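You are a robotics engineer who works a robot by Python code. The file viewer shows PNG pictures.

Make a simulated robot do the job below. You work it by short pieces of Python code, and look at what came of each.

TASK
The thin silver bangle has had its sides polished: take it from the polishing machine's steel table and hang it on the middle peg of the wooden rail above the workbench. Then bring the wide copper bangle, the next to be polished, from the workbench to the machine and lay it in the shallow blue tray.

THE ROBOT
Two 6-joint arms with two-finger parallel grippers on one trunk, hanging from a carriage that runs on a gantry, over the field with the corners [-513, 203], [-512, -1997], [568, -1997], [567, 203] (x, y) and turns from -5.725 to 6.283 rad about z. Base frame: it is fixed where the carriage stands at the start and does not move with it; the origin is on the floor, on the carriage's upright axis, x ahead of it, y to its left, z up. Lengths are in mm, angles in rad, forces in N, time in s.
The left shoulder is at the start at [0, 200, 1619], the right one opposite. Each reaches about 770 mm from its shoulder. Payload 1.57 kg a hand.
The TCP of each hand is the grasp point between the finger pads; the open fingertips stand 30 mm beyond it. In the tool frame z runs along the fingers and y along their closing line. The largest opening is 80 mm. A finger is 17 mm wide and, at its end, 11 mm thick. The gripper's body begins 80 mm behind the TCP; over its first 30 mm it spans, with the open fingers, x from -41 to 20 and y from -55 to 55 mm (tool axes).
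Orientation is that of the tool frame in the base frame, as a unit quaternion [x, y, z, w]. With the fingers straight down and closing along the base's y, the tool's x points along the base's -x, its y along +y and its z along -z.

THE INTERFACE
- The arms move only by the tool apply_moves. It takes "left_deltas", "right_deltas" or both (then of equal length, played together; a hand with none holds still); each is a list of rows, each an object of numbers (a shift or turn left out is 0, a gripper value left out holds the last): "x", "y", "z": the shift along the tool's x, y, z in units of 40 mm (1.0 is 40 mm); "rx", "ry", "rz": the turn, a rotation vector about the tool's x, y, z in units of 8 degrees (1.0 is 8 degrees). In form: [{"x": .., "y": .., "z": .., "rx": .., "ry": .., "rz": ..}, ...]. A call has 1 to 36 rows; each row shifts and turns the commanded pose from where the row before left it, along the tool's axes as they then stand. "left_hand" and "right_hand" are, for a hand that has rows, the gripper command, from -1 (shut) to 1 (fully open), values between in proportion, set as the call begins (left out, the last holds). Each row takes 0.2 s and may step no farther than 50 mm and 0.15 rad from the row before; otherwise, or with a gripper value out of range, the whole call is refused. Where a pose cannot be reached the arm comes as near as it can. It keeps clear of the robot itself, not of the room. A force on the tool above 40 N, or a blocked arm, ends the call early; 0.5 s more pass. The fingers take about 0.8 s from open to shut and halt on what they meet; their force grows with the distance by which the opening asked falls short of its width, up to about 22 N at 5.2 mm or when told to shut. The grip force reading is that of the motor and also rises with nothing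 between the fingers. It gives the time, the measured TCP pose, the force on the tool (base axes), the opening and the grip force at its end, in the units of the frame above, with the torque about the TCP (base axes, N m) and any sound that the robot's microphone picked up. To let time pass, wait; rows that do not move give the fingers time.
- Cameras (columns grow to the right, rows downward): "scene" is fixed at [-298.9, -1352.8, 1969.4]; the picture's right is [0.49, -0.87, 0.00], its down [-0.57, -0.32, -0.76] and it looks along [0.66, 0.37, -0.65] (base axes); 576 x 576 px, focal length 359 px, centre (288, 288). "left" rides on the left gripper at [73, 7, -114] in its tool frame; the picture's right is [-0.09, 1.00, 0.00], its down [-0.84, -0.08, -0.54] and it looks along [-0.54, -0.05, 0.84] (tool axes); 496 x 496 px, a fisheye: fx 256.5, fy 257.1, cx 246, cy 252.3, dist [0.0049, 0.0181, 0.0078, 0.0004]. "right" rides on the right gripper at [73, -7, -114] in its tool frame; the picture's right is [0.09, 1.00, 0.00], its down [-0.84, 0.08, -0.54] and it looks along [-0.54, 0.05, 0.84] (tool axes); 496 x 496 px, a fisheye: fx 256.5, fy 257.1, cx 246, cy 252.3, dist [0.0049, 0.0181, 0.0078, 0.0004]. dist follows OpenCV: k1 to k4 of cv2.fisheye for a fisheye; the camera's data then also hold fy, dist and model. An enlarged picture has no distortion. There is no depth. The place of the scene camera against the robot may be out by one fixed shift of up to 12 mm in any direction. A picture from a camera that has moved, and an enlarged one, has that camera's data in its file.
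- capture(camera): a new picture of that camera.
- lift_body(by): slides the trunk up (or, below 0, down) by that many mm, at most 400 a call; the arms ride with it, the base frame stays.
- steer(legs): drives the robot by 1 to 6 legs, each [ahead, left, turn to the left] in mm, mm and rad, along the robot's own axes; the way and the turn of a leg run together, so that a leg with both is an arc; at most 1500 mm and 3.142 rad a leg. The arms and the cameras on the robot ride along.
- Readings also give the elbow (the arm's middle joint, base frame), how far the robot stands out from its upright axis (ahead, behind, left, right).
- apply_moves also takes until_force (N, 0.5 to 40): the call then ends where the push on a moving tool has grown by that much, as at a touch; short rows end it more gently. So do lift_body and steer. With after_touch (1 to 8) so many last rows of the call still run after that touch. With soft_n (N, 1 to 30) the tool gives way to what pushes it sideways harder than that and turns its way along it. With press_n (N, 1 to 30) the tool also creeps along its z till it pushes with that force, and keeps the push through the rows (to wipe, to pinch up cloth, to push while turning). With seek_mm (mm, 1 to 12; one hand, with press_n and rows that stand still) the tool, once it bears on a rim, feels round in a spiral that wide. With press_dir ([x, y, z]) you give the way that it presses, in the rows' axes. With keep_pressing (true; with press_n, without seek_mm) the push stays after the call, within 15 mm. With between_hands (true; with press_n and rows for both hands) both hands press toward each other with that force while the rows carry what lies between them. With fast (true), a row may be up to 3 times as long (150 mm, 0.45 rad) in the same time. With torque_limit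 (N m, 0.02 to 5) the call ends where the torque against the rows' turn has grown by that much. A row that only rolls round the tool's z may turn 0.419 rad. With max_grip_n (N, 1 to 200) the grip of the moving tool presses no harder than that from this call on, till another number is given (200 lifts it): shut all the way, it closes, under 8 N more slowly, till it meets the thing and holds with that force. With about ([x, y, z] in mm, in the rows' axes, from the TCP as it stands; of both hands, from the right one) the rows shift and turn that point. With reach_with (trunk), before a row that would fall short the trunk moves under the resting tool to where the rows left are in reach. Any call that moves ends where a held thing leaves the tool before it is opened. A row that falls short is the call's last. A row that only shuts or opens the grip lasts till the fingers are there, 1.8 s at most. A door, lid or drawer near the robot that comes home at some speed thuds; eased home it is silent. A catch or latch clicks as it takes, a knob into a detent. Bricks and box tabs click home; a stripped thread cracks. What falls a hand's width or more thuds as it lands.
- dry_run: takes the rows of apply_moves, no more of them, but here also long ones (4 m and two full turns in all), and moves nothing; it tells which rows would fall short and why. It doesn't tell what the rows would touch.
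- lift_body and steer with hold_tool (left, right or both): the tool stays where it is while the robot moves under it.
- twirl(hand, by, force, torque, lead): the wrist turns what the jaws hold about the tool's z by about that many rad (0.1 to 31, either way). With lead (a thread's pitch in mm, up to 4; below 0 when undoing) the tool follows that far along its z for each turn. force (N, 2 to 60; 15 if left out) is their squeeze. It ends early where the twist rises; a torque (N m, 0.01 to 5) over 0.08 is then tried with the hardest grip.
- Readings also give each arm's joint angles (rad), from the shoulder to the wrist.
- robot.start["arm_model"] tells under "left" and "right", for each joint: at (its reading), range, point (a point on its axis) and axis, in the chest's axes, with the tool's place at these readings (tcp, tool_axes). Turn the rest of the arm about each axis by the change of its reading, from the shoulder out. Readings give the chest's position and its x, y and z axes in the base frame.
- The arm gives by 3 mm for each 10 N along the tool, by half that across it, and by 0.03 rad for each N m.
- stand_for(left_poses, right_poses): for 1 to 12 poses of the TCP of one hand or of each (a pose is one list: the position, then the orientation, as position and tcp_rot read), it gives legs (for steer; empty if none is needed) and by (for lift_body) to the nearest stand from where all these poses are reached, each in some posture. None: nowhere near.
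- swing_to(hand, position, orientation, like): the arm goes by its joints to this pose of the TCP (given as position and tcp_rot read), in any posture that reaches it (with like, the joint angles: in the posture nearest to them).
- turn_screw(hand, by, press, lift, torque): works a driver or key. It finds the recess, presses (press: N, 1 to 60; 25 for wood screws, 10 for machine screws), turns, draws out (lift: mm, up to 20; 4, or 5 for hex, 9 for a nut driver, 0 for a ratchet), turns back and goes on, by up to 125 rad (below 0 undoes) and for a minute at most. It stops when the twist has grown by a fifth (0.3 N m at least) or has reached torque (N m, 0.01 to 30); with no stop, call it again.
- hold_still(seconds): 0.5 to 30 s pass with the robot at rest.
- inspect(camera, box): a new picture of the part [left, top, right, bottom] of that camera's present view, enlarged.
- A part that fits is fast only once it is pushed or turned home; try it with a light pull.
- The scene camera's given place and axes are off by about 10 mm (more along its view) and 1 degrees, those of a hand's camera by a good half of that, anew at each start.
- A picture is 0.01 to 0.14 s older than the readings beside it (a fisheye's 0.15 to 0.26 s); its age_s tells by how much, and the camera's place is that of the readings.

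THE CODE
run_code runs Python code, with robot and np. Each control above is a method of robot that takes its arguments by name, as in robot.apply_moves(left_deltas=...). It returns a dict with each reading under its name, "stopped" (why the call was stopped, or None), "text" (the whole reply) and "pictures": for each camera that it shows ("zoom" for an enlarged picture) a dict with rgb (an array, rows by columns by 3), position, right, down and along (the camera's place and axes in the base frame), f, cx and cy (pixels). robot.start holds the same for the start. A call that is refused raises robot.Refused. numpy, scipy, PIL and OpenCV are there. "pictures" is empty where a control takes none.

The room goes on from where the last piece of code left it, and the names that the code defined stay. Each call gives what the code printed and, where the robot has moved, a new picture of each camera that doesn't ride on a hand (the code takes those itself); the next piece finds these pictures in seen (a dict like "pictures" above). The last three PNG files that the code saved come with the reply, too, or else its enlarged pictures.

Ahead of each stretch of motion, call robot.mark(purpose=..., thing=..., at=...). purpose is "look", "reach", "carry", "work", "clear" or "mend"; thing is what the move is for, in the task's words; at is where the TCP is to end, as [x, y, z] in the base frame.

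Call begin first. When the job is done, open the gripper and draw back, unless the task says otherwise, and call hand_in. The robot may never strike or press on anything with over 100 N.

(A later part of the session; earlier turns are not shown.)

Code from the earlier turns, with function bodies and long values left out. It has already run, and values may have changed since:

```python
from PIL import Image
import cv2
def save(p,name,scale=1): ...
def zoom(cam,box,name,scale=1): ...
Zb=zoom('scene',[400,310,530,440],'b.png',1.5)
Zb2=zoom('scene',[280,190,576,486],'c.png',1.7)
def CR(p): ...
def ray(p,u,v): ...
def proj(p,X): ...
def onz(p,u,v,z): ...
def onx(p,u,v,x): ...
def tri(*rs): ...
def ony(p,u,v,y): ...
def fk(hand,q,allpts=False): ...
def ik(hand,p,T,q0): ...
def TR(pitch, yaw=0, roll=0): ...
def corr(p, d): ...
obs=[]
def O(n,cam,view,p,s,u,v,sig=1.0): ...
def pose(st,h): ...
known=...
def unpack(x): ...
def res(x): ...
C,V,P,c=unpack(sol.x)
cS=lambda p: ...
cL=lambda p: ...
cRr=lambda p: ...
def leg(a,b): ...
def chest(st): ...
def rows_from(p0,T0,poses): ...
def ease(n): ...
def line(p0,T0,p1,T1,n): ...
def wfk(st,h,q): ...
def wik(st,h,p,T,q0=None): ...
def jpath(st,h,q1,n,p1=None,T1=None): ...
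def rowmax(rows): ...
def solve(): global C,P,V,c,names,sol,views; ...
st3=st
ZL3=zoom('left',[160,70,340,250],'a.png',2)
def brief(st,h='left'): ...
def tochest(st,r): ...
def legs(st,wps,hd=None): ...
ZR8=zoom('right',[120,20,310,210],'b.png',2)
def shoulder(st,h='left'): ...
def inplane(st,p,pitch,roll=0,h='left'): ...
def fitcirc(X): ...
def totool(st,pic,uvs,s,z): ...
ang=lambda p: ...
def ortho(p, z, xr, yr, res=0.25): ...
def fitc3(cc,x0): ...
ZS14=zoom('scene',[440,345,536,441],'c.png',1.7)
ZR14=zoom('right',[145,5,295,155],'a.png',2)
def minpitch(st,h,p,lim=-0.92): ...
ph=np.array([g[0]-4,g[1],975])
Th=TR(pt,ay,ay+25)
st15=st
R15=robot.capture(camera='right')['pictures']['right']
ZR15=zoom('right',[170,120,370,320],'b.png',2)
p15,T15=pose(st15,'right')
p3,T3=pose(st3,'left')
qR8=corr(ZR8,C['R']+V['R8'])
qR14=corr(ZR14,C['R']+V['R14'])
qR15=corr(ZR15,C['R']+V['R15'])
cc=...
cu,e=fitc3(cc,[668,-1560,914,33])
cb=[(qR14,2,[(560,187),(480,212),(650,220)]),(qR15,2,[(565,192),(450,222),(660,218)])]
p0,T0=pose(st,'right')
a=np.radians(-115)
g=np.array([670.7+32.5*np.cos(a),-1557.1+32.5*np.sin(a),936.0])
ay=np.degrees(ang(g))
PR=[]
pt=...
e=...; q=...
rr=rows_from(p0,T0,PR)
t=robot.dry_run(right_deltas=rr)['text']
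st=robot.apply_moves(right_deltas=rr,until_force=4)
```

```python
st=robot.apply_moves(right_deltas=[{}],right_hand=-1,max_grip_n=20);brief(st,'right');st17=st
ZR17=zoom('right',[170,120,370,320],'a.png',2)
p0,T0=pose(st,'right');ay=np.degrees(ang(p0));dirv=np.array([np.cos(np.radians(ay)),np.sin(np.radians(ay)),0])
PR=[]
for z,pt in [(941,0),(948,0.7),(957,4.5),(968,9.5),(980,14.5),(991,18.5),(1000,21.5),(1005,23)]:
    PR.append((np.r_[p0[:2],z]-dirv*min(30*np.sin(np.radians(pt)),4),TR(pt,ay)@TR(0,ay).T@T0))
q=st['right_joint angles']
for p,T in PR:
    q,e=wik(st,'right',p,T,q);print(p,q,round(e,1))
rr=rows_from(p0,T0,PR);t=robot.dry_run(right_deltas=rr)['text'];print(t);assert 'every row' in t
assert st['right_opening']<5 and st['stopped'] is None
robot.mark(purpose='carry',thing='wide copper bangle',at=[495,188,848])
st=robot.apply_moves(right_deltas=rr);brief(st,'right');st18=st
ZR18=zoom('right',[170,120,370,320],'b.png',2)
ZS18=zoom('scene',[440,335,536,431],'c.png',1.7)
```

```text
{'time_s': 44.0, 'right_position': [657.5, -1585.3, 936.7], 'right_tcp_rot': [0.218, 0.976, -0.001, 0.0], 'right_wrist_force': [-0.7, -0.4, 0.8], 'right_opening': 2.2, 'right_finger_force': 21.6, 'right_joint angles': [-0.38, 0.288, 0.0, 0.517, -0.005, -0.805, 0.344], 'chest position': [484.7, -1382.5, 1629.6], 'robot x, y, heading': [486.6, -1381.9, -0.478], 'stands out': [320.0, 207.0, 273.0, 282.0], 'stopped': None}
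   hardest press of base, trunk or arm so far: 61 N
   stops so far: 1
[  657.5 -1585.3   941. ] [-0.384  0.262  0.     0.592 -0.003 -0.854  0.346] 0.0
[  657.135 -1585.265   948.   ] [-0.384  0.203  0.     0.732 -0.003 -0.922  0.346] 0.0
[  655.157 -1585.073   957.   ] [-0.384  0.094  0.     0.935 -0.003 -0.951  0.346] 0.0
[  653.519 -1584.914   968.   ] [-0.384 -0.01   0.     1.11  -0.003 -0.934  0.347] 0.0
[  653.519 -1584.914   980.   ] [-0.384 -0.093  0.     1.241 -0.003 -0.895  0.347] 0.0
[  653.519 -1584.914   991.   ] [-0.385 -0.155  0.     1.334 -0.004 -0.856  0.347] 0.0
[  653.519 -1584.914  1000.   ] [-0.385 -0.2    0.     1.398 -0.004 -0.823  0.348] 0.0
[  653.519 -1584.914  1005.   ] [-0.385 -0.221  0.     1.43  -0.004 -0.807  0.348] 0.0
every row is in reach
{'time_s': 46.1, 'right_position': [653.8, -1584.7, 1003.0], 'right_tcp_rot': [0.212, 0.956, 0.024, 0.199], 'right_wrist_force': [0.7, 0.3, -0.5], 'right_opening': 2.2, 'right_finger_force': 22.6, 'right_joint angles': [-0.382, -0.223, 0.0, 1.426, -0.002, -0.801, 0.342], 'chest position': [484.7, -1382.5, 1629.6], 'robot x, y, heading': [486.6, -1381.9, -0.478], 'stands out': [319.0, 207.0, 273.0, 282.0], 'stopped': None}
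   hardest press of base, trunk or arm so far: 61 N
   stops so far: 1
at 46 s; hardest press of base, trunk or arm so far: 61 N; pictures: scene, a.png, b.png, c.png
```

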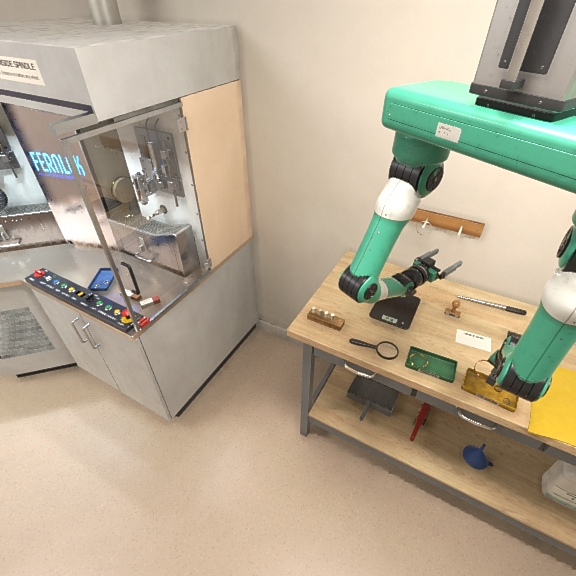

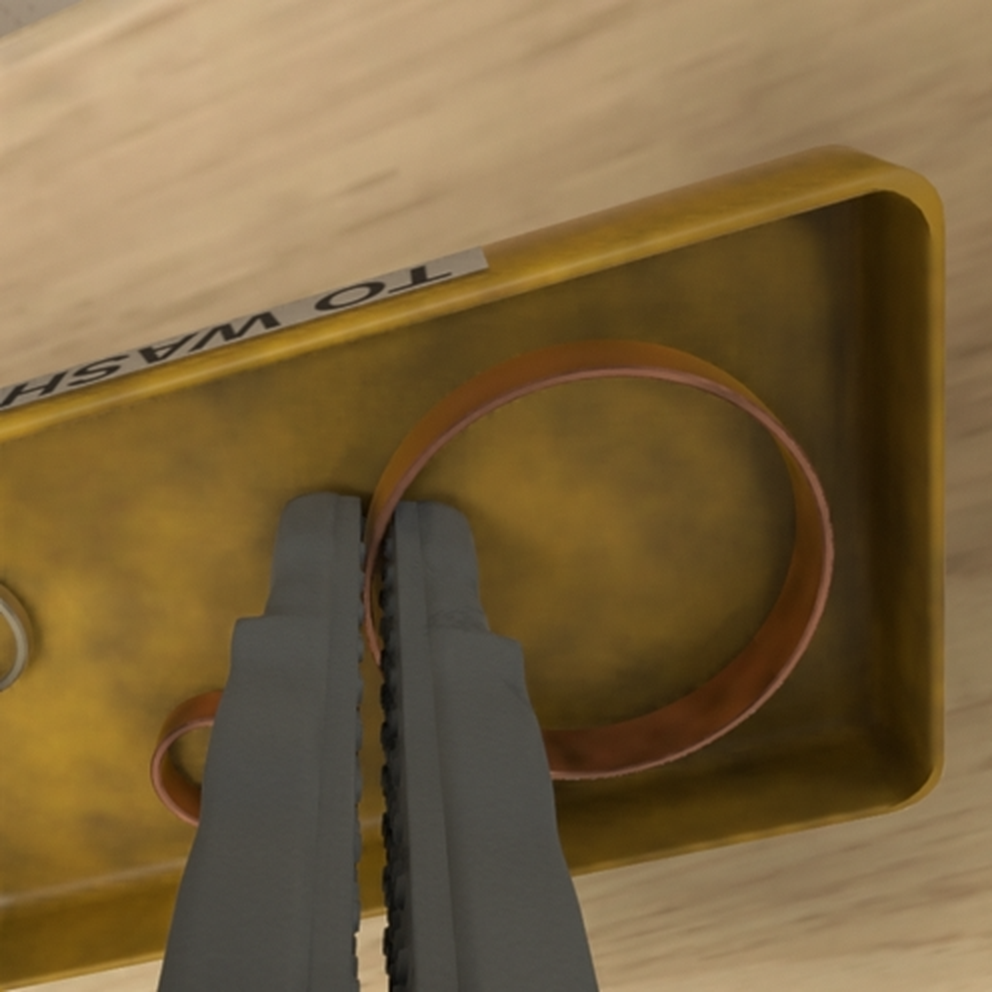

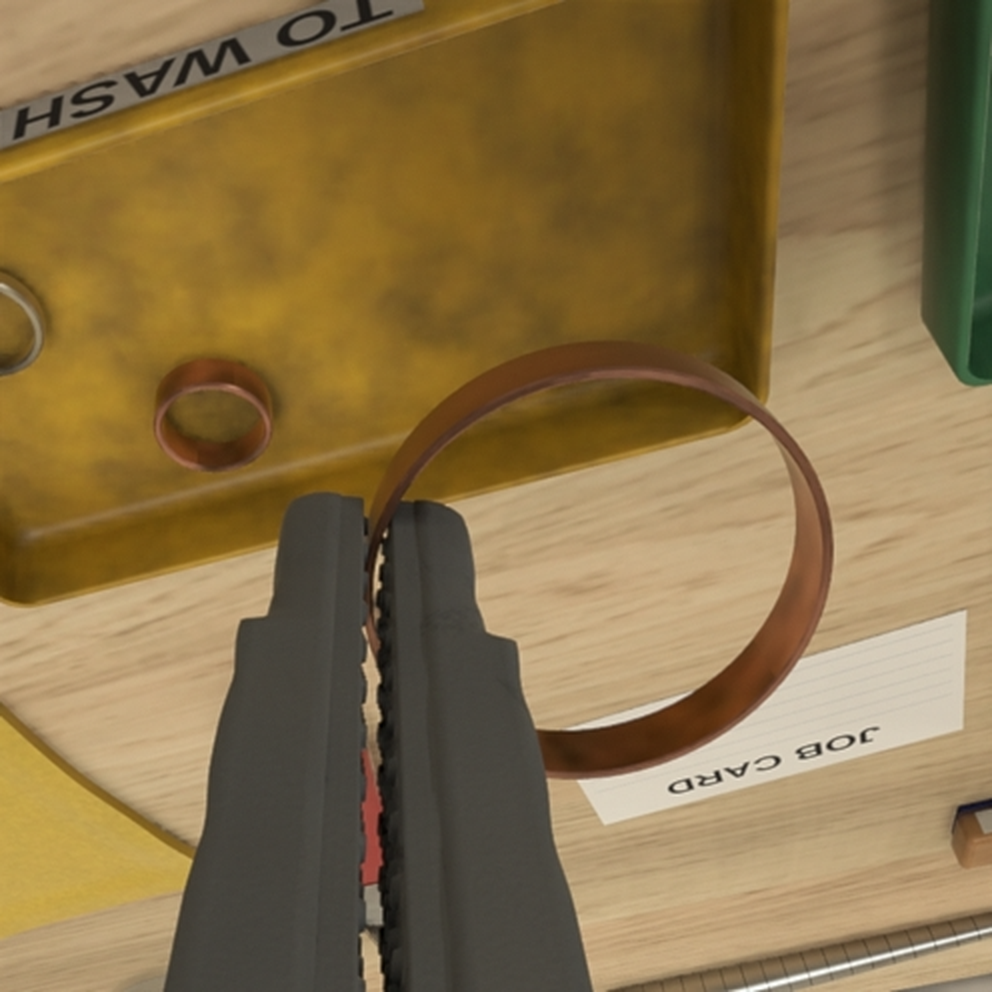

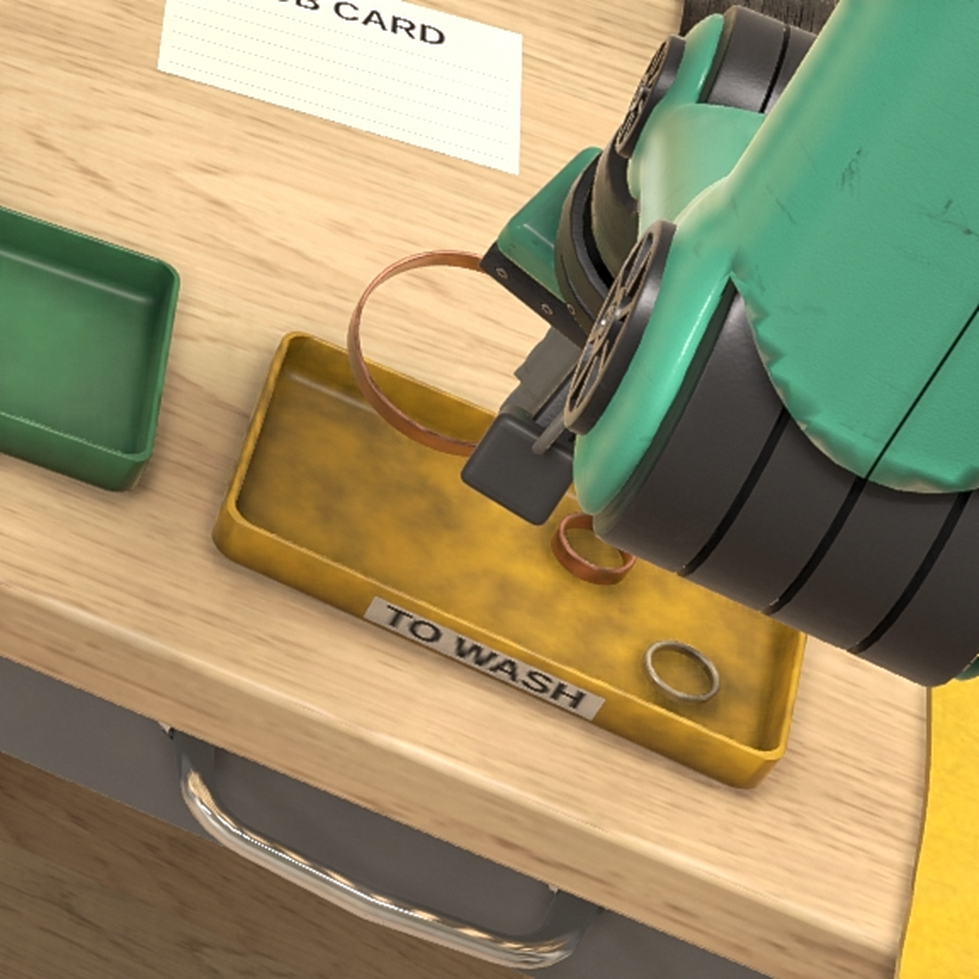

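```python
cp,cR=chest(st)
parts={'head':(200,0,90),'headtip':(276,0,12),'beamL':(0,225,90),'beamR':(0,-225,90)}
for h in ('left','right'):
    p,T,Pj=fk(h,st[h+'_joint angles'],True)
    parts[h+'elbow']=(*Pj[3][:2],70);parts[h+'wrist']=(*Pj[5][:2],70);parts[h+'tcp']=(*p[:2],75)
def sim(a,lgs):
    a=np.array(a,float);out=[]
    for l in lgs:
        for i in range(50):
            th=a[2]+l[2]/100;a=a+[(l[0]*np.cos(th)-l[1]*np.sin(th))/50,(l[0]*np.sin(th)+l[1]*np.cos(th))/50,l[2]/50];out.append(a)
    return np.array(out)
def dbox(p,x0,x1,y0,y1): return np.hypot(np.maximum(0,np.maximum(x0-p[:,0],p[:,0]-x1)),np.maximum(0,np.maximum(y0-p[:,1],p[:,1]-y1)))
wps=[(-130,-560,0.05),(-130,-200,0.4),(155,188,0.61)]
lg=legs(st,wps);print(lg);tr=sim([cp[0],cp[1],-0.478],lg);print(tr[::10])
for k,(x,y,r) in parts.items():
    w=np.c_[tr[:,0]+x*np.cos(tr[:,2])-y*np.sin(tr[:,2]),tr[:,1]+x*np.sin(tr[:,2])+y*np.cos(tr[:,2])]
    print(k,'screen',round(dbox(w,312,1200,-300,-200).min()-r),'hood',round(dbox(w,458,1200,-250,600).min()-r),'wing',round(733-(w@[.743,.669]).max()-r),'block',round(dbox(w,600,720,-1060,-880).min()-r),'end',w[-1])
print(onz(cS(Zb2),150/1.7,425/1.7,925))
```

```text
[[-784.736815792211, 680.7848183284342, 0.5288094832633264], [80.72971779819305, 352.7234831992269, 0.35000000000000003], [437.9462948850617, 202.05364454605063, 0.20999999999999996]]
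[[  476.926 -1363.232    -0.467]
 [  388.153 -1175.48     -0.362]
 [  280.056  -998.148    -0.256]
 [  153.843  -833.219    -0.15 ]
 [   10.925  -682.535    -0.044]
 [ -129.439  -553.362     0.058]
 [ -119.902  -481.639     0.128]
 [ -115.406  -409.425     0.198]
 [ -115.971  -337.073     0.268]
 [ -121.595  -264.938     0.338]
 [ -124.487  -193.342     0.405]
 [  -61.43   -120.353     0.447]
 [   -1.494   -44.78      0.489]
 [   55.217    33.242     0.531]
 [  108.602   113.576     0.573]]
head screen 144 hood 50 wing 205 block 15 end [317.563 302.444]
headtip screen 147 hood 66 wing 207 block 39 end [379.821 346.032]
beamL screen 220 hood 343 wing 376 block -23 end [ 24.682 372.054]
beamR screen 48 hood 85 wing 431 block 315 end [282.771   3.421]
leftelbow screen 356 hood 462 wing 546 block 113 end [-74.07  257.705]
leftwrist screen 219 hood 301 wing 337 block -25 end [ 86.834 390.456]
lefttcp screen 57 hood 120 wing 108 block -75 end [262.611 530.931]
rightelbow screen 92 hood 139 wing 481 block 349 end [249.424  -4.516]
rightwrist screen 83 hood 25 wing 280 block 157 end [362.734 169.134]
righttcp screen 68 hood -28 wing 190 block 70 end [411.083 242.658]
[ 689.75  -968.636  925.   ]
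at 46 s; hardest press of base, trunk or arm so far: 61 N; pictures: none, as the robot has not moved
```

```python
lg=legs(st,[(-150,-580,0.05),(-140,-150,0.45),(155,188,0.61)])
robot.mark(purpose='carry',thing='wide copper bangle',at=[495,188,848])
st=robot.steer(legs=lg);brief(st,'right');st19=st
R19=robot.capture(camera='right')['pictures']['right'];save(R19,'r.png',2)
Zh3=zoom('scene',[0,0,200,200],'b.png',1.5)
ZS19=zoom('scene',[40,215,146,321],'c.png',1.7)
```

```text
{'time_s': 56.1, 'right_position': [410.5, 244.5, 1003.1], 'right_tcp_rot': [-0.314, 0.928, 0.124, 0.157], 'right_wrist_force': [-0.4, 0.3, -0.6], 'right_opening': 2.2, 'right_finger_force': 22.4, 'right_joint angles': [-0.379, -0.223, 0.0, 1.426, 0.002, -0.799, 0.339], 'chest position': [152.1, 190.9, 1629.9], 'robot x, y, heading': [151.3, 191.7, 0.607], 'stands out': [319.0, 207.0, 273.0, 282.0], 'stopped': None}
   hardest press of base, trunk or arm so far: 61 N
   stops so far: 1
at 56 s; hardest press of base, trunk or arm so far: 61 N; pictures: scene, r.png, b.png, c.png
```

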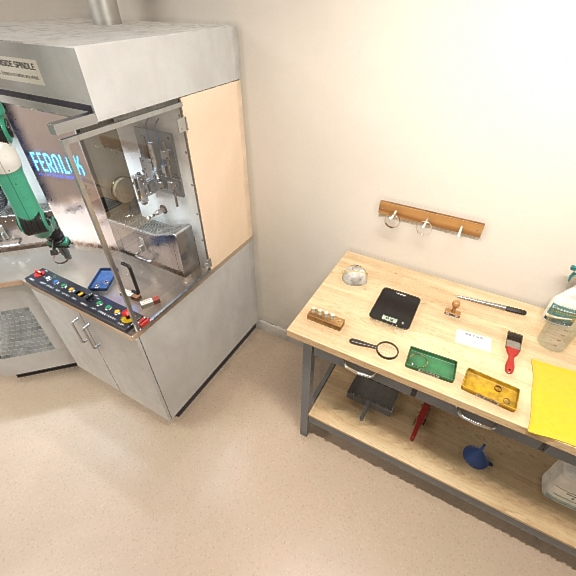

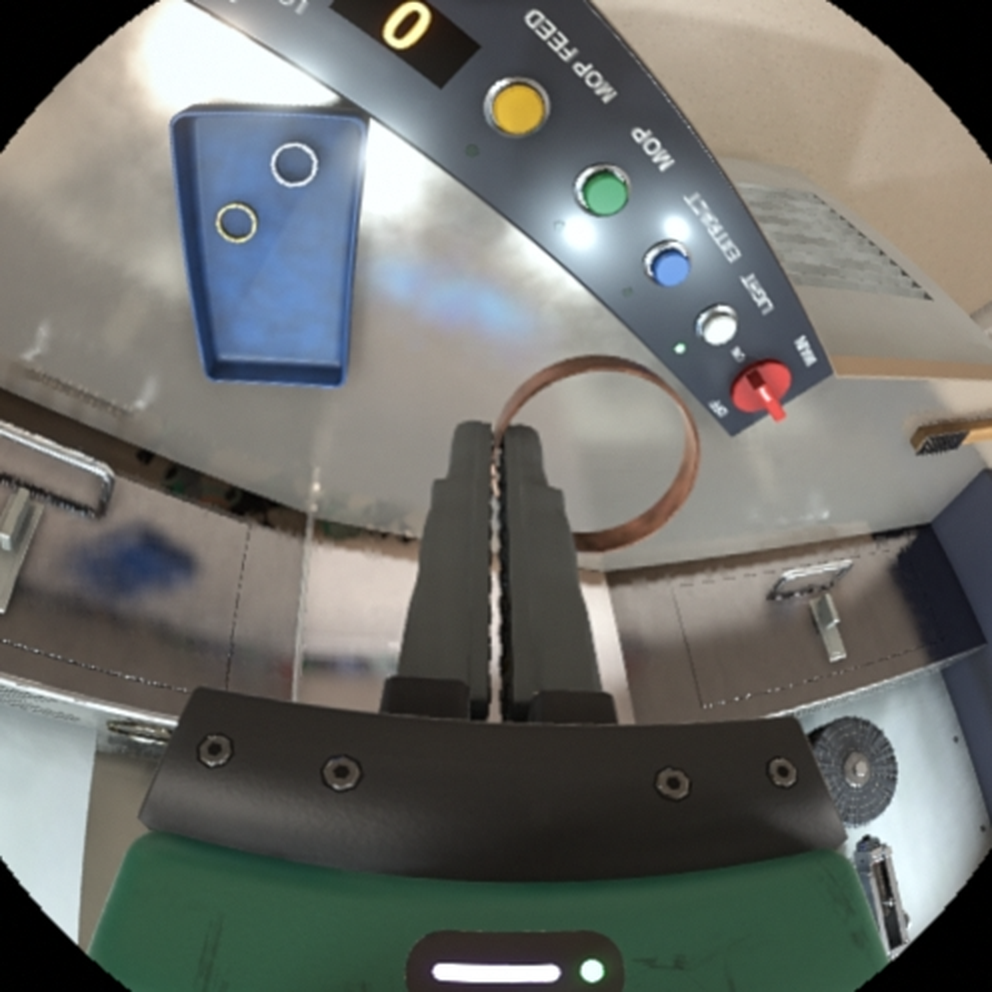

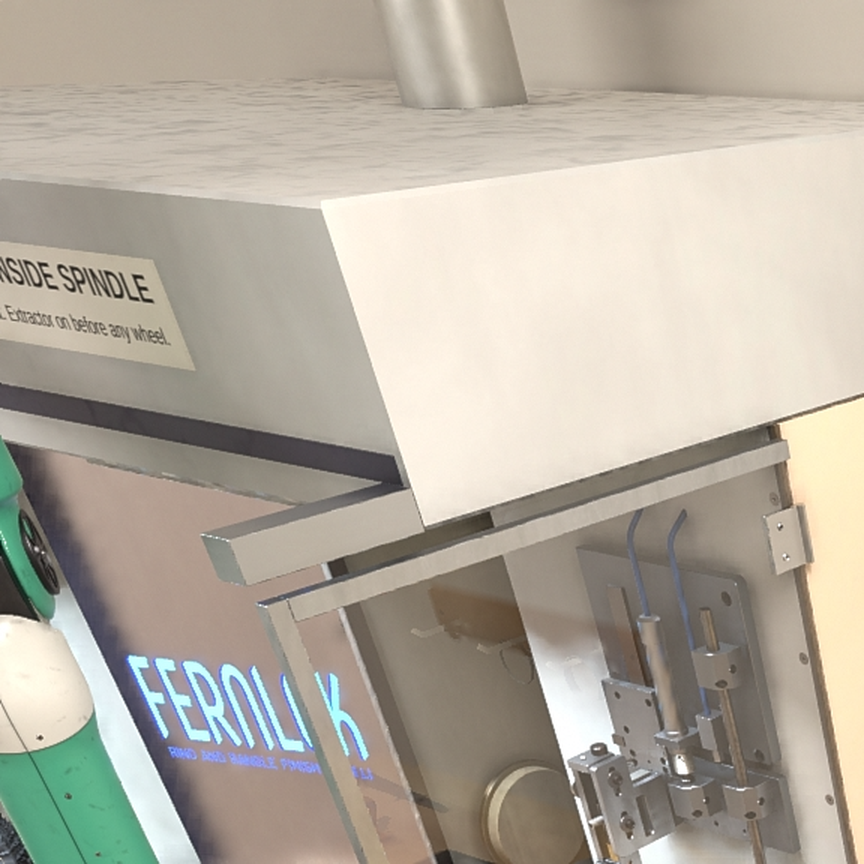

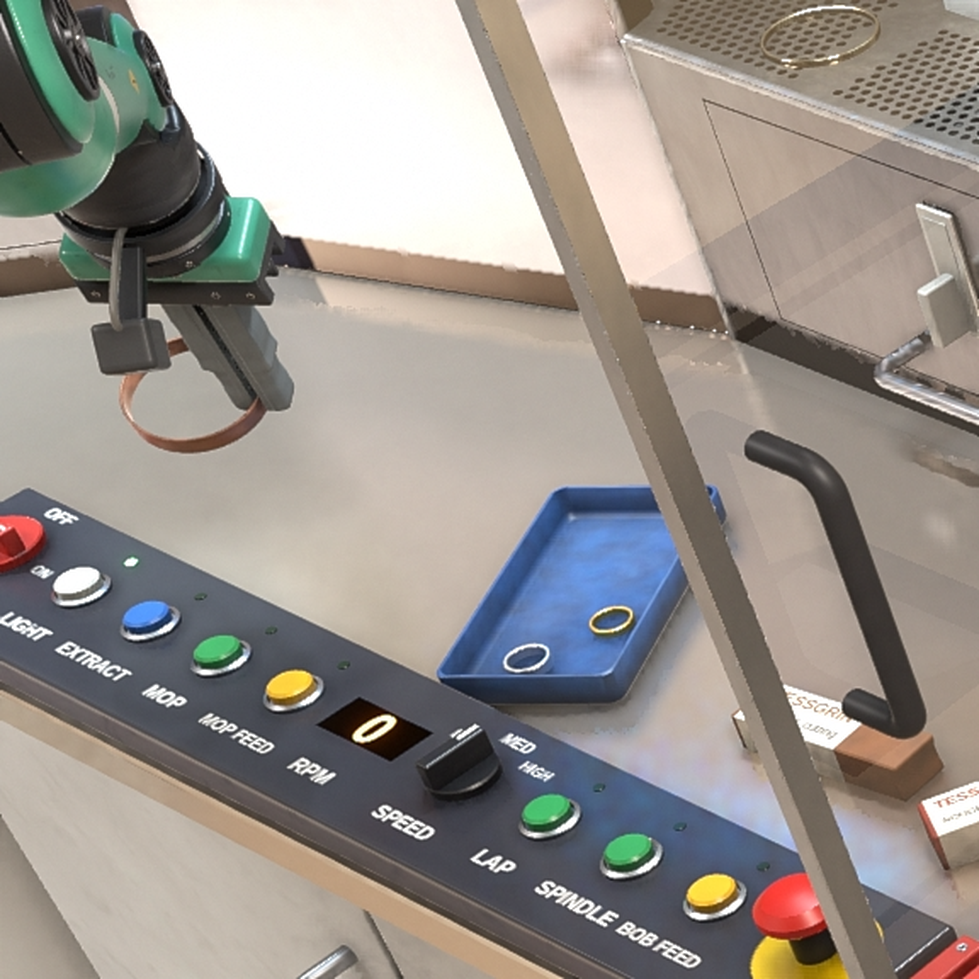

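```python
print(onz(cRr(R19),294/2,164/2,P['ringS'][2]),P['ringS'],onz(cRr(R19),236/2,223/2,P['ringG'][2]),P['ringG'])
yw=-72;ctr=np.array([526,197.7]);Tp=TR(0,yw);pp=np.r_[ctr-32.3*Tp[:2,1],951];print(pp,shoulder(st,'right'))
q0=np.array(st['right_joint angles']);qi=q0.copy();qi[6]=1.8
q1,e=wik(st,'right',pp,Tp,qi);print(q1,e)
PR=jpath(st,'right',q1,19,pp,Tp)
print(np.array([p for p,_ in PR])[::3])
rr=rows_from(*pose(st,'right'),PR);print(rowmax(rr));t=robot.dry_run(right_deltas=rr)['text'];print(t);assert 'every row' in t
robot.mark(purpose='carry',thing='wide copper bangle',at=[float(pp[0]),float(pp[1]),848])
st=robot.apply_moves(right_deltas=rr);brief(st,'right');st20=st
R20=robot.capture(camera='right')['pictures']['right']
ZR20=zoom('right',[170,120,370,320],'b.png',2)
L20=robot.capture(camera='left')['pictures']['left'];save(L20,'l.png',2)
im=ortho(cRr(R20),832,(381,610),(70,290));p,T=pose(st,'right');b=p+T@[0,32.3,0]
cv2.circle(im,(int((290-b[1])*4),int((610-b[0])*4)),int(33.3*4),(255,0,0),1);Image.fromarray(im).save('c.png')
```

```text
[437.027 158.106 822.745] [438.207 160.343 822.745] [484.115 147.924 820.289] [484.69  149.889 820.289]
[495.281 187.719 951.   ] [ 266.748   27.511 1629.908]
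[ 0.     0.277  0.     0.627  0.    -0.904  1.868] 1.4403999504293447e-13
[[ 412.876  243.897 1000.45 ]
 [ 425.231  240.113  987.619]
 [ 442.568  232.791  972.339]
 [ 461.082  221.827  959.822]
 [ 477.358  208.582  952.712]
 [ 489.09   195.95   950.632]
 [ 495.281  187.719  951.   ]]
(np.float64(8.446990363017017), np.float64(0.13555647982054156))
every row is in reach
{'time_s': 60.4, 'right_position': [494.9, 188.6, 952.7], 'right_tcp_rot': [0.586, 0.811, 0.0, -0.001], 'right_wrist_force': [-0.7, 0.4, -0.1], 'right_opening': 2.1, 'right_finger_force': 21.6, 'right_joint angles': [-0.005, 0.269, 0.0, 0.648, 0.002, -0.918, 1.869], 'chest position': [152.4, 191.3, 1629.9], 'robot x, y, heading': [151.5, 192.1, 0.607], 'stands out': [324.0, 207.0, 273.0, 263.0], 'stopped': None}
   hardest press of base, trunk or arm so far: 61 N
   stops so far: 1
at 60 s; hardest press of base, trunk or arm so far: 61 N; pictures: scene, b.png, l.png, c.png
```

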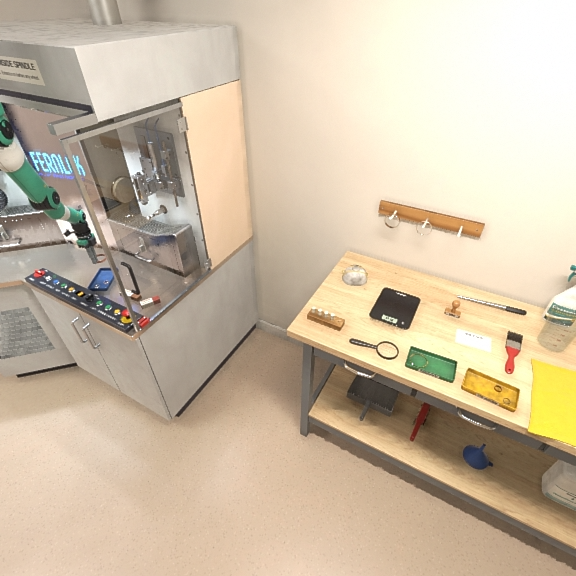

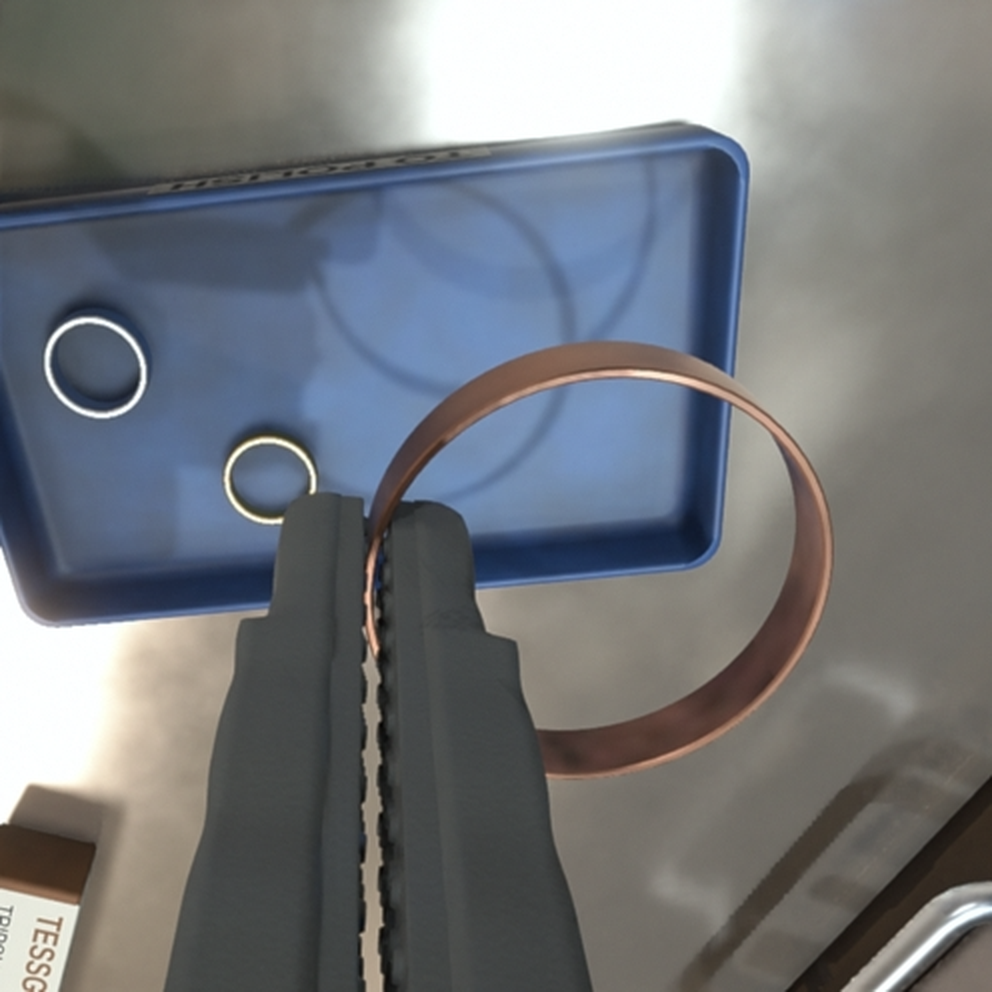

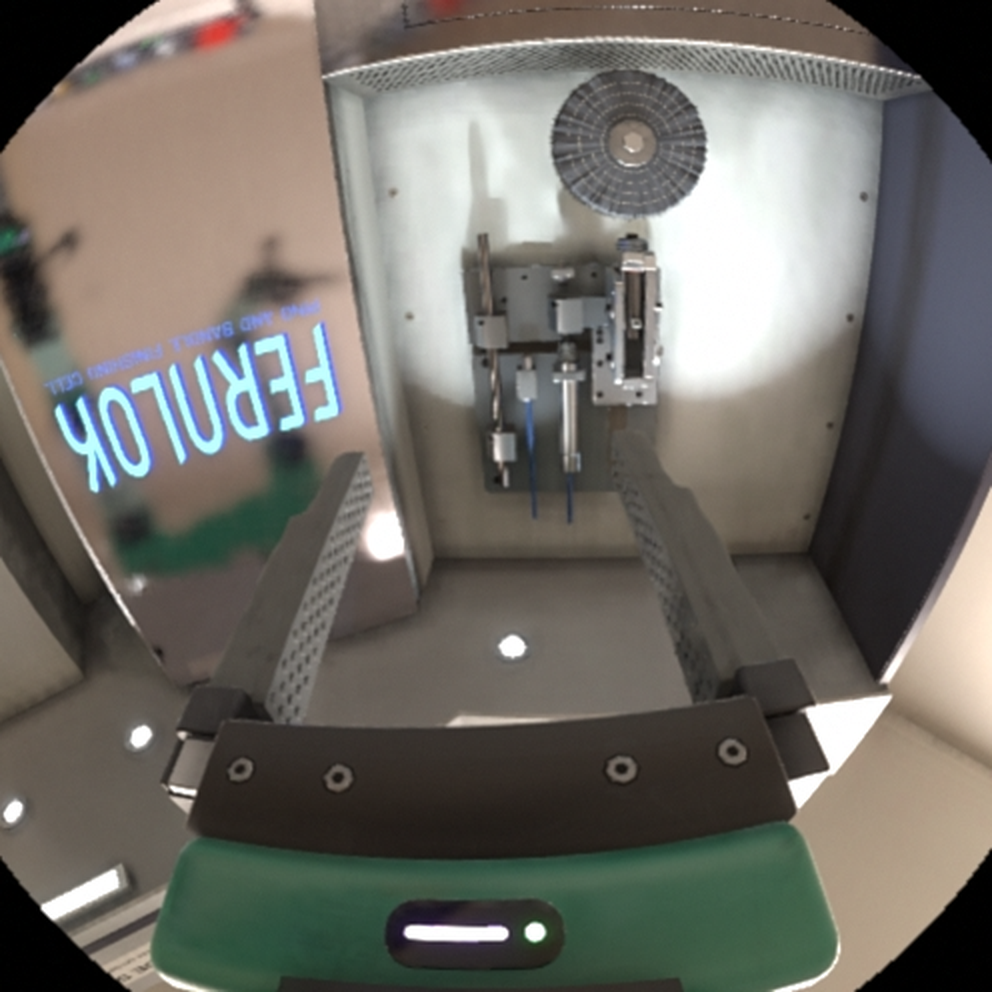

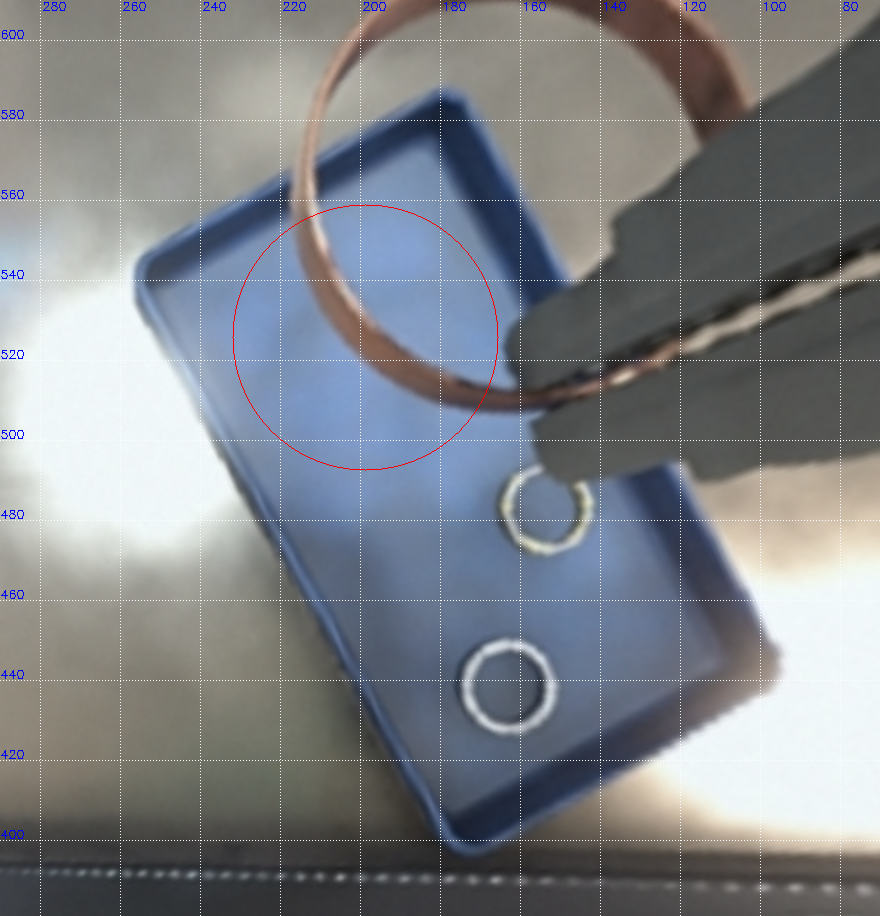

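```python
robot.mark(purpose='carry',thing='wide copper bangle',at=[495,188,848])
st=robot.lift_body(by=-98);brief(st,'right');assert st['stopped'] is None
z=st['right_position'][2]
rr=[{'z':max(0.5,z-852)/40,'x':-1/40}]+[{'z':1/40}]*7
t=robot.dry_run(right_deltas=rr)['text'];print(t)
st=robot.apply_moves(right_deltas=rr,until_force=2.5);brief(st,'right')
ZR21=zoom('right',[170,120,370,320],'b.png',2)
ZS21=zoom('scene',[50,230,146,326],'c.png',1.7)
```

```text
{'time_s': 62.1, 'right_position': [496.0, 188.2, 854.4], 'right_tcp_rot': [0.586, 0.81, 0.001, 0.0], 'right_wrist_force': [0.8, -0.8, -0.6], 'right_opening': 2.2, 'right_finger_force': 21.7, 'right_joint angles': [-0.005, 0.264, 0.0, 0.663, 0.002, -0.927, 1.869], 'chest position': [152.1, 189.9, 1531.7], 'robot x, y, heading': [151.5, 192.1, 0.607], 'stands out': [324.0, 207.0, 273.0, 263.0], 'stopped': None}
   hardest press of base, trunk or arm so far: 61 N
   stops so far: 1
every row is in reach
{'time_s': 64.0, 'right_position': [496.4, 188.3, 848.1], 'right_tcp_rot': [0.586, 0.81, 0.001, 0.0], 'right_wrist_force': [0.0, 0.2, -0.3], 'right_opening': 2.2, 'right_finger_force': 22.5, 'right_joint angles': [-0.002, 0.309, 0.0, 0.548, 0.0, -0.857, 1.866], 'chest position': [152.1, 189.9, 1531.6], 'robot x, y, heading': [151.5, 192.1, 0.607], 'stands out': [324.0, 207.0, 273.0, 263.0], 'stopped': "stopped in row 7 (right hand): the force on the tool changed by as much as was asked; the commanded pose now lies on the row's line, as far along as the tool got"}
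   hardest press of base, trunk or arm so far: 61 N
   stops so far: 1
   stopped in row 7 (right hand): the force on the tool changed by as much as was asked; the commanded pose now lies on the row's line, as far along as the tool got
at 64 s; hardest press of base, trunk or arm so far: 61 N; pictures: scene, b.png, c.png
```

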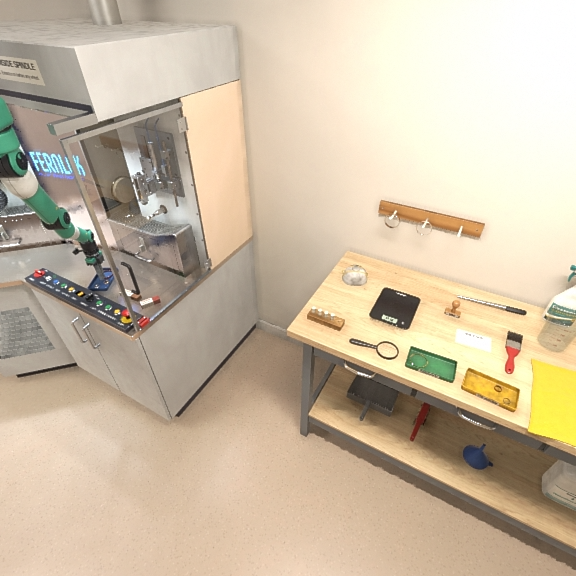

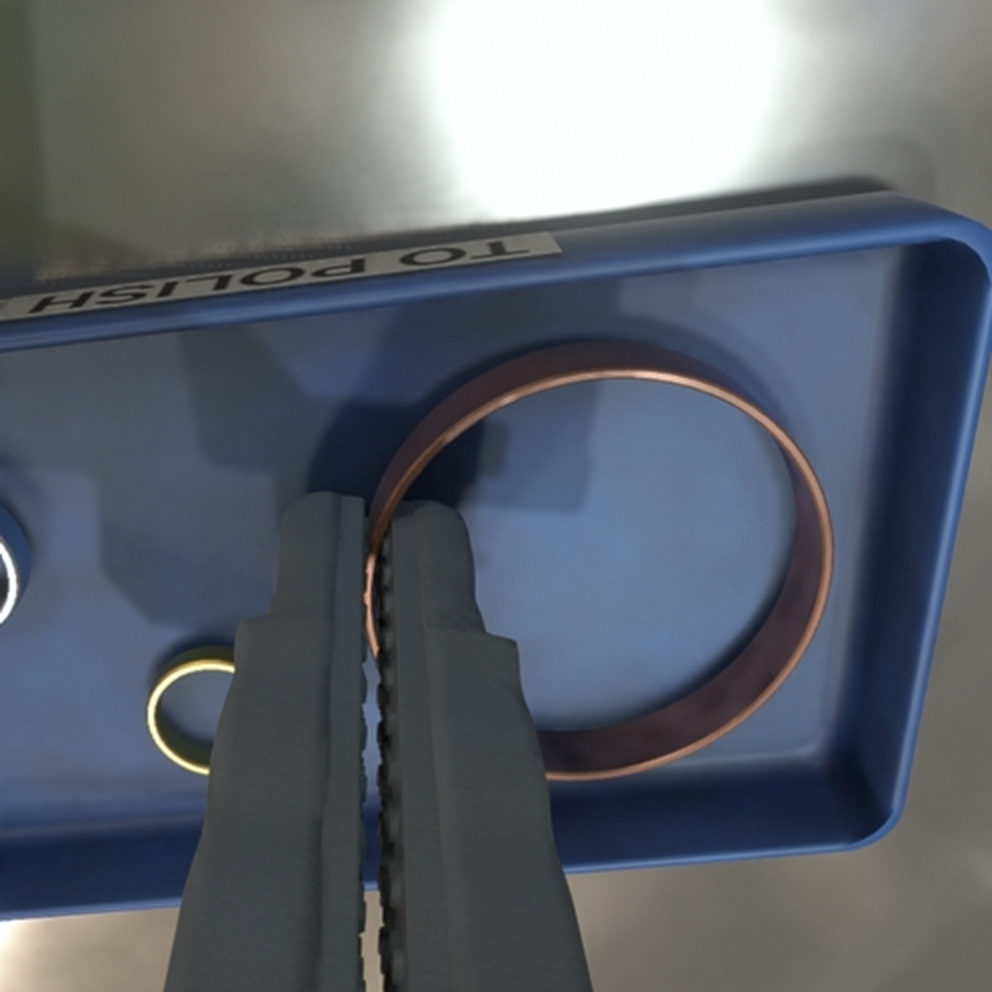

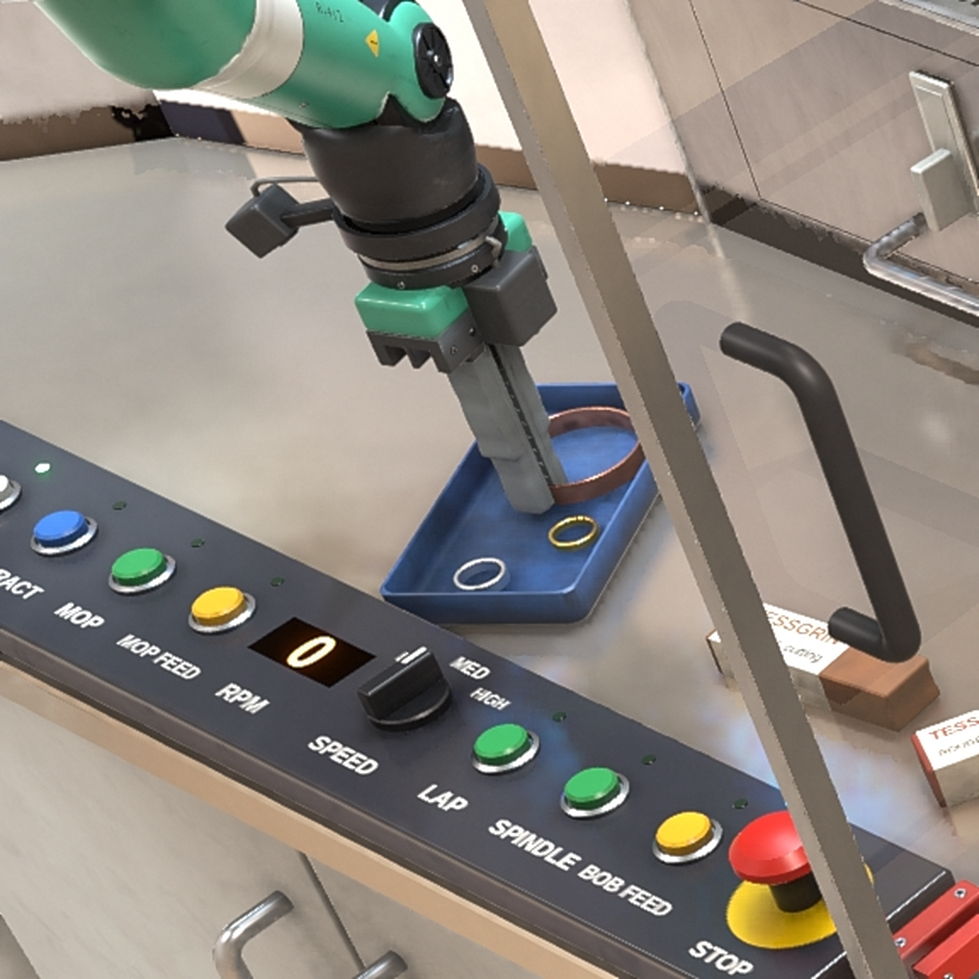

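```python
p0,T0=pose(st,'right');sh=shoulder(st,'right');ay=np.degrees(ang(p0));dirv=np.array([np.cos(np.radians(ay)),np.sin(np.radians(ay)),0])
mk=lambda dz,pt,back:(p0+[0,0,dz]-dirv*back,TR(pt,ay)@TR(0,ay).T@T0)
A=[mk(*a) for a in [(5,0,0),(13,1.8,0.9),(24,6.5,3.4),(37,12,6),(50,16.5,9)]]
B=[mk(*a) for a in [(64,21,14),(84,27,22),(108,33,33),(132,39,45),(150,43,55),(160,45,60)]]
q=st['right_joint angles']
for p,T in A+B:
    q,e=wik(st,'right',p,T,q);print(p,q,round(e,1))
rr=rows_from(p0,T0,A+B);t=robot.dry_run(right_deltas=rr)['text'];print(t);assert 'every row' in t
robot.mark(purpose='clear',thing='wide copper bangle',at=[float(v) for v in B[-1][0]])
st=robot.apply_moves(right_deltas=[{}],right_hand=-0.55);brief(st,'right');assert st['right_opening']>15
st=robot.apply_moves(right_deltas=rr[:5]);assert st['stopped'] is None
st=robot.apply_moves(right_deltas=rr[5:],right_hand=1);brief(st,'right')
R22=robot.capture(camera='right')['pictures']['right'];save(R22,'r.png',2)
zoom('scene',[20,215,160,355],'c.png',1.7)
_=zoom('scene',[370,170,490,290],'a.png',1.5)
```

```text
[496.4 188.3 853.1] [-0.001  0.283  0.     0.619  0.001 -0.9    1.865] 0.0
[495.664 187.782 861.1  ] [-0.001  0.203  0.     0.791  0.001 -0.96   1.865] 0.7
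[493.62  186.342 872.1  ] [-0.001  0.086  0.     0.994  0.001 -0.96   1.865] 3.4
[491.495 184.844 885.1  ] [-0.001 -0.03   0.     1.199  0.001 -0.958  1.865] 0.0
[489.042 183.117 898.1  ] [-0.001 -0.114  0.     1.33   0.001 -0.926  1.865] 0.0
[484.955 180.237 912.1  ] [-0.001 -0.198  0.     1.447  0.001 -0.881  1.865] 0.0
[478.415 175.63  932.1  ] [-0.001 -0.305  0.     1.581  0.001 -0.803  1.864] 0.0
[469.422 169.294 956.1  ] [-0.001 -0.417  0.     1.711  0.002 -0.716  1.864] 0.0
[459.612 162.383 980.1  ] [-0.    -0.523  0.     1.811  0.003 -0.605  1.863] 0.0
[451.437 156.624 998.1  ] [ 0.    -0.599  0.     1.876  0.004 -0.524  1.861] 0.0
[ 447.35   153.744 1008.1  ] [ 0.    -0.637  0.     1.909  0.005 -0.484  1.86 ] 0.0
right hand would fall short: row 3 (row 3: joint 5 at its end (1 is at the shoulder); short by 13.0 mm and 0.087 rad; another posture of the arm reaches the last pose; with reach_with the robot looks for a place from which the rows are in reach)
Traceback (most recent call last):
  File "code35", line 8, in <module>
    rr=rows_from(p0,T0,A+B);t=robot.dry_run(right_deltas=rr)['text'];print(t);assert 'every row' in t
                                                                                     ^^^^^^^^^^^^^^^^
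AssertionError
at 64 s; hardest press of base, trunk or arm so far: 61 N; pictures: scene
```

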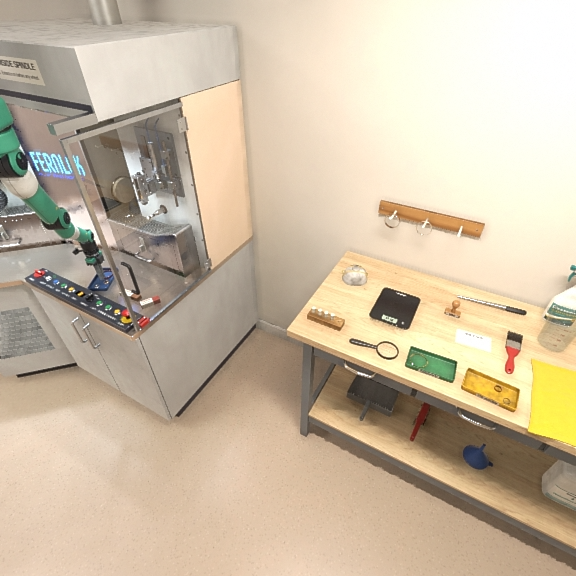

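```python
A=[mk(*a) for a in [(5,0.5,0.2),(13,4,1.5),(24,9.5,3.5),(37,14.5,6),(50,19,9)]]
B=[mk(*a) for a in [(64,23,14),(84,28.5,22),(108,34.5,33),(132,39.5,45),(150,43,55),(160,45,60)]]
rr=rows_from(p0,T0,A+B);t=robot.dry_run(right_deltas=rr)['text'];print(t);assert 'every row' in t
robot.mark(purpose='clear',thing='wide copper bangle',at=[float(v) for v in B[-1][0]])
st=robot.apply_moves(right_deltas=[{}],right_hand=-0.55);brief(st,'right');assert st['right_opening']>15
st=robot.apply_moves(right_deltas=rr[:5]);assert st['stopped'] is None
st=robot.apply_moves(right_deltas=rr[5:],right_hand=1);brief(st,'right')
R22=robot.capture(camera='right')['pictures']['right'];save(R22,'r.png',2)
zoom('scene',[20,215,160,355],'c.png',1.7)
_=zoom('scene',[370,170,490,290],'a.png',1.5)
```

```text
every row is in reach
{'time_s': 64.5, 'right_position': [495.8, 187.6, 848.3], 'right_tcp_rot': [0.586, 0.81, 0.001, 0.0], 'right_wrist_force': [-0.8, -0.4, -0.6], 'right_opening': 18.3, 'right_finger_force': 0.1, 'right_joint angles': [-0.002, 0.302, 0.0, 0.56, 0.0, -0.862, 1.868], 'chest position': [152.1, 189.9, 1531.7], 'robot x, y, heading': [151.5, 192.1, 0.607], 'stands out': [323.0, 207.0, 273.0, 263.0], 'stopped': None}
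   hardest press of base, trunk or arm so far: 61 N
   stops so far: 1
{'time_s': 67.9, 'right_position': [447.5, 153.7, 1008.4], 'right_tcp_rot': [0.543, 0.748, 0.361, 0.124], 'right_wrist_force': [-0.1, -0.4, -0.7], 'right_opening': 79.9, 'right_finger_force': 0.0, 'right_joint angles': [-0.009, -0.641, 0.0, 1.909, -0.014, -0.485, 1.887], 'chest position': [152.1, 189.9, 1531.7], 'robot x, y, heading': [151.5, 192.1, 0.607], 'stands out': [320.0, 211.0, 273.0, 263.0], 'stopped': None}
   hardest press of base, trunk or arm so far: 61 N
   stops so far: 1
at 68 s; hardest press of base, trunk or arm so far: 61 N; pictures: scene, r.png, c.png, a.png
```

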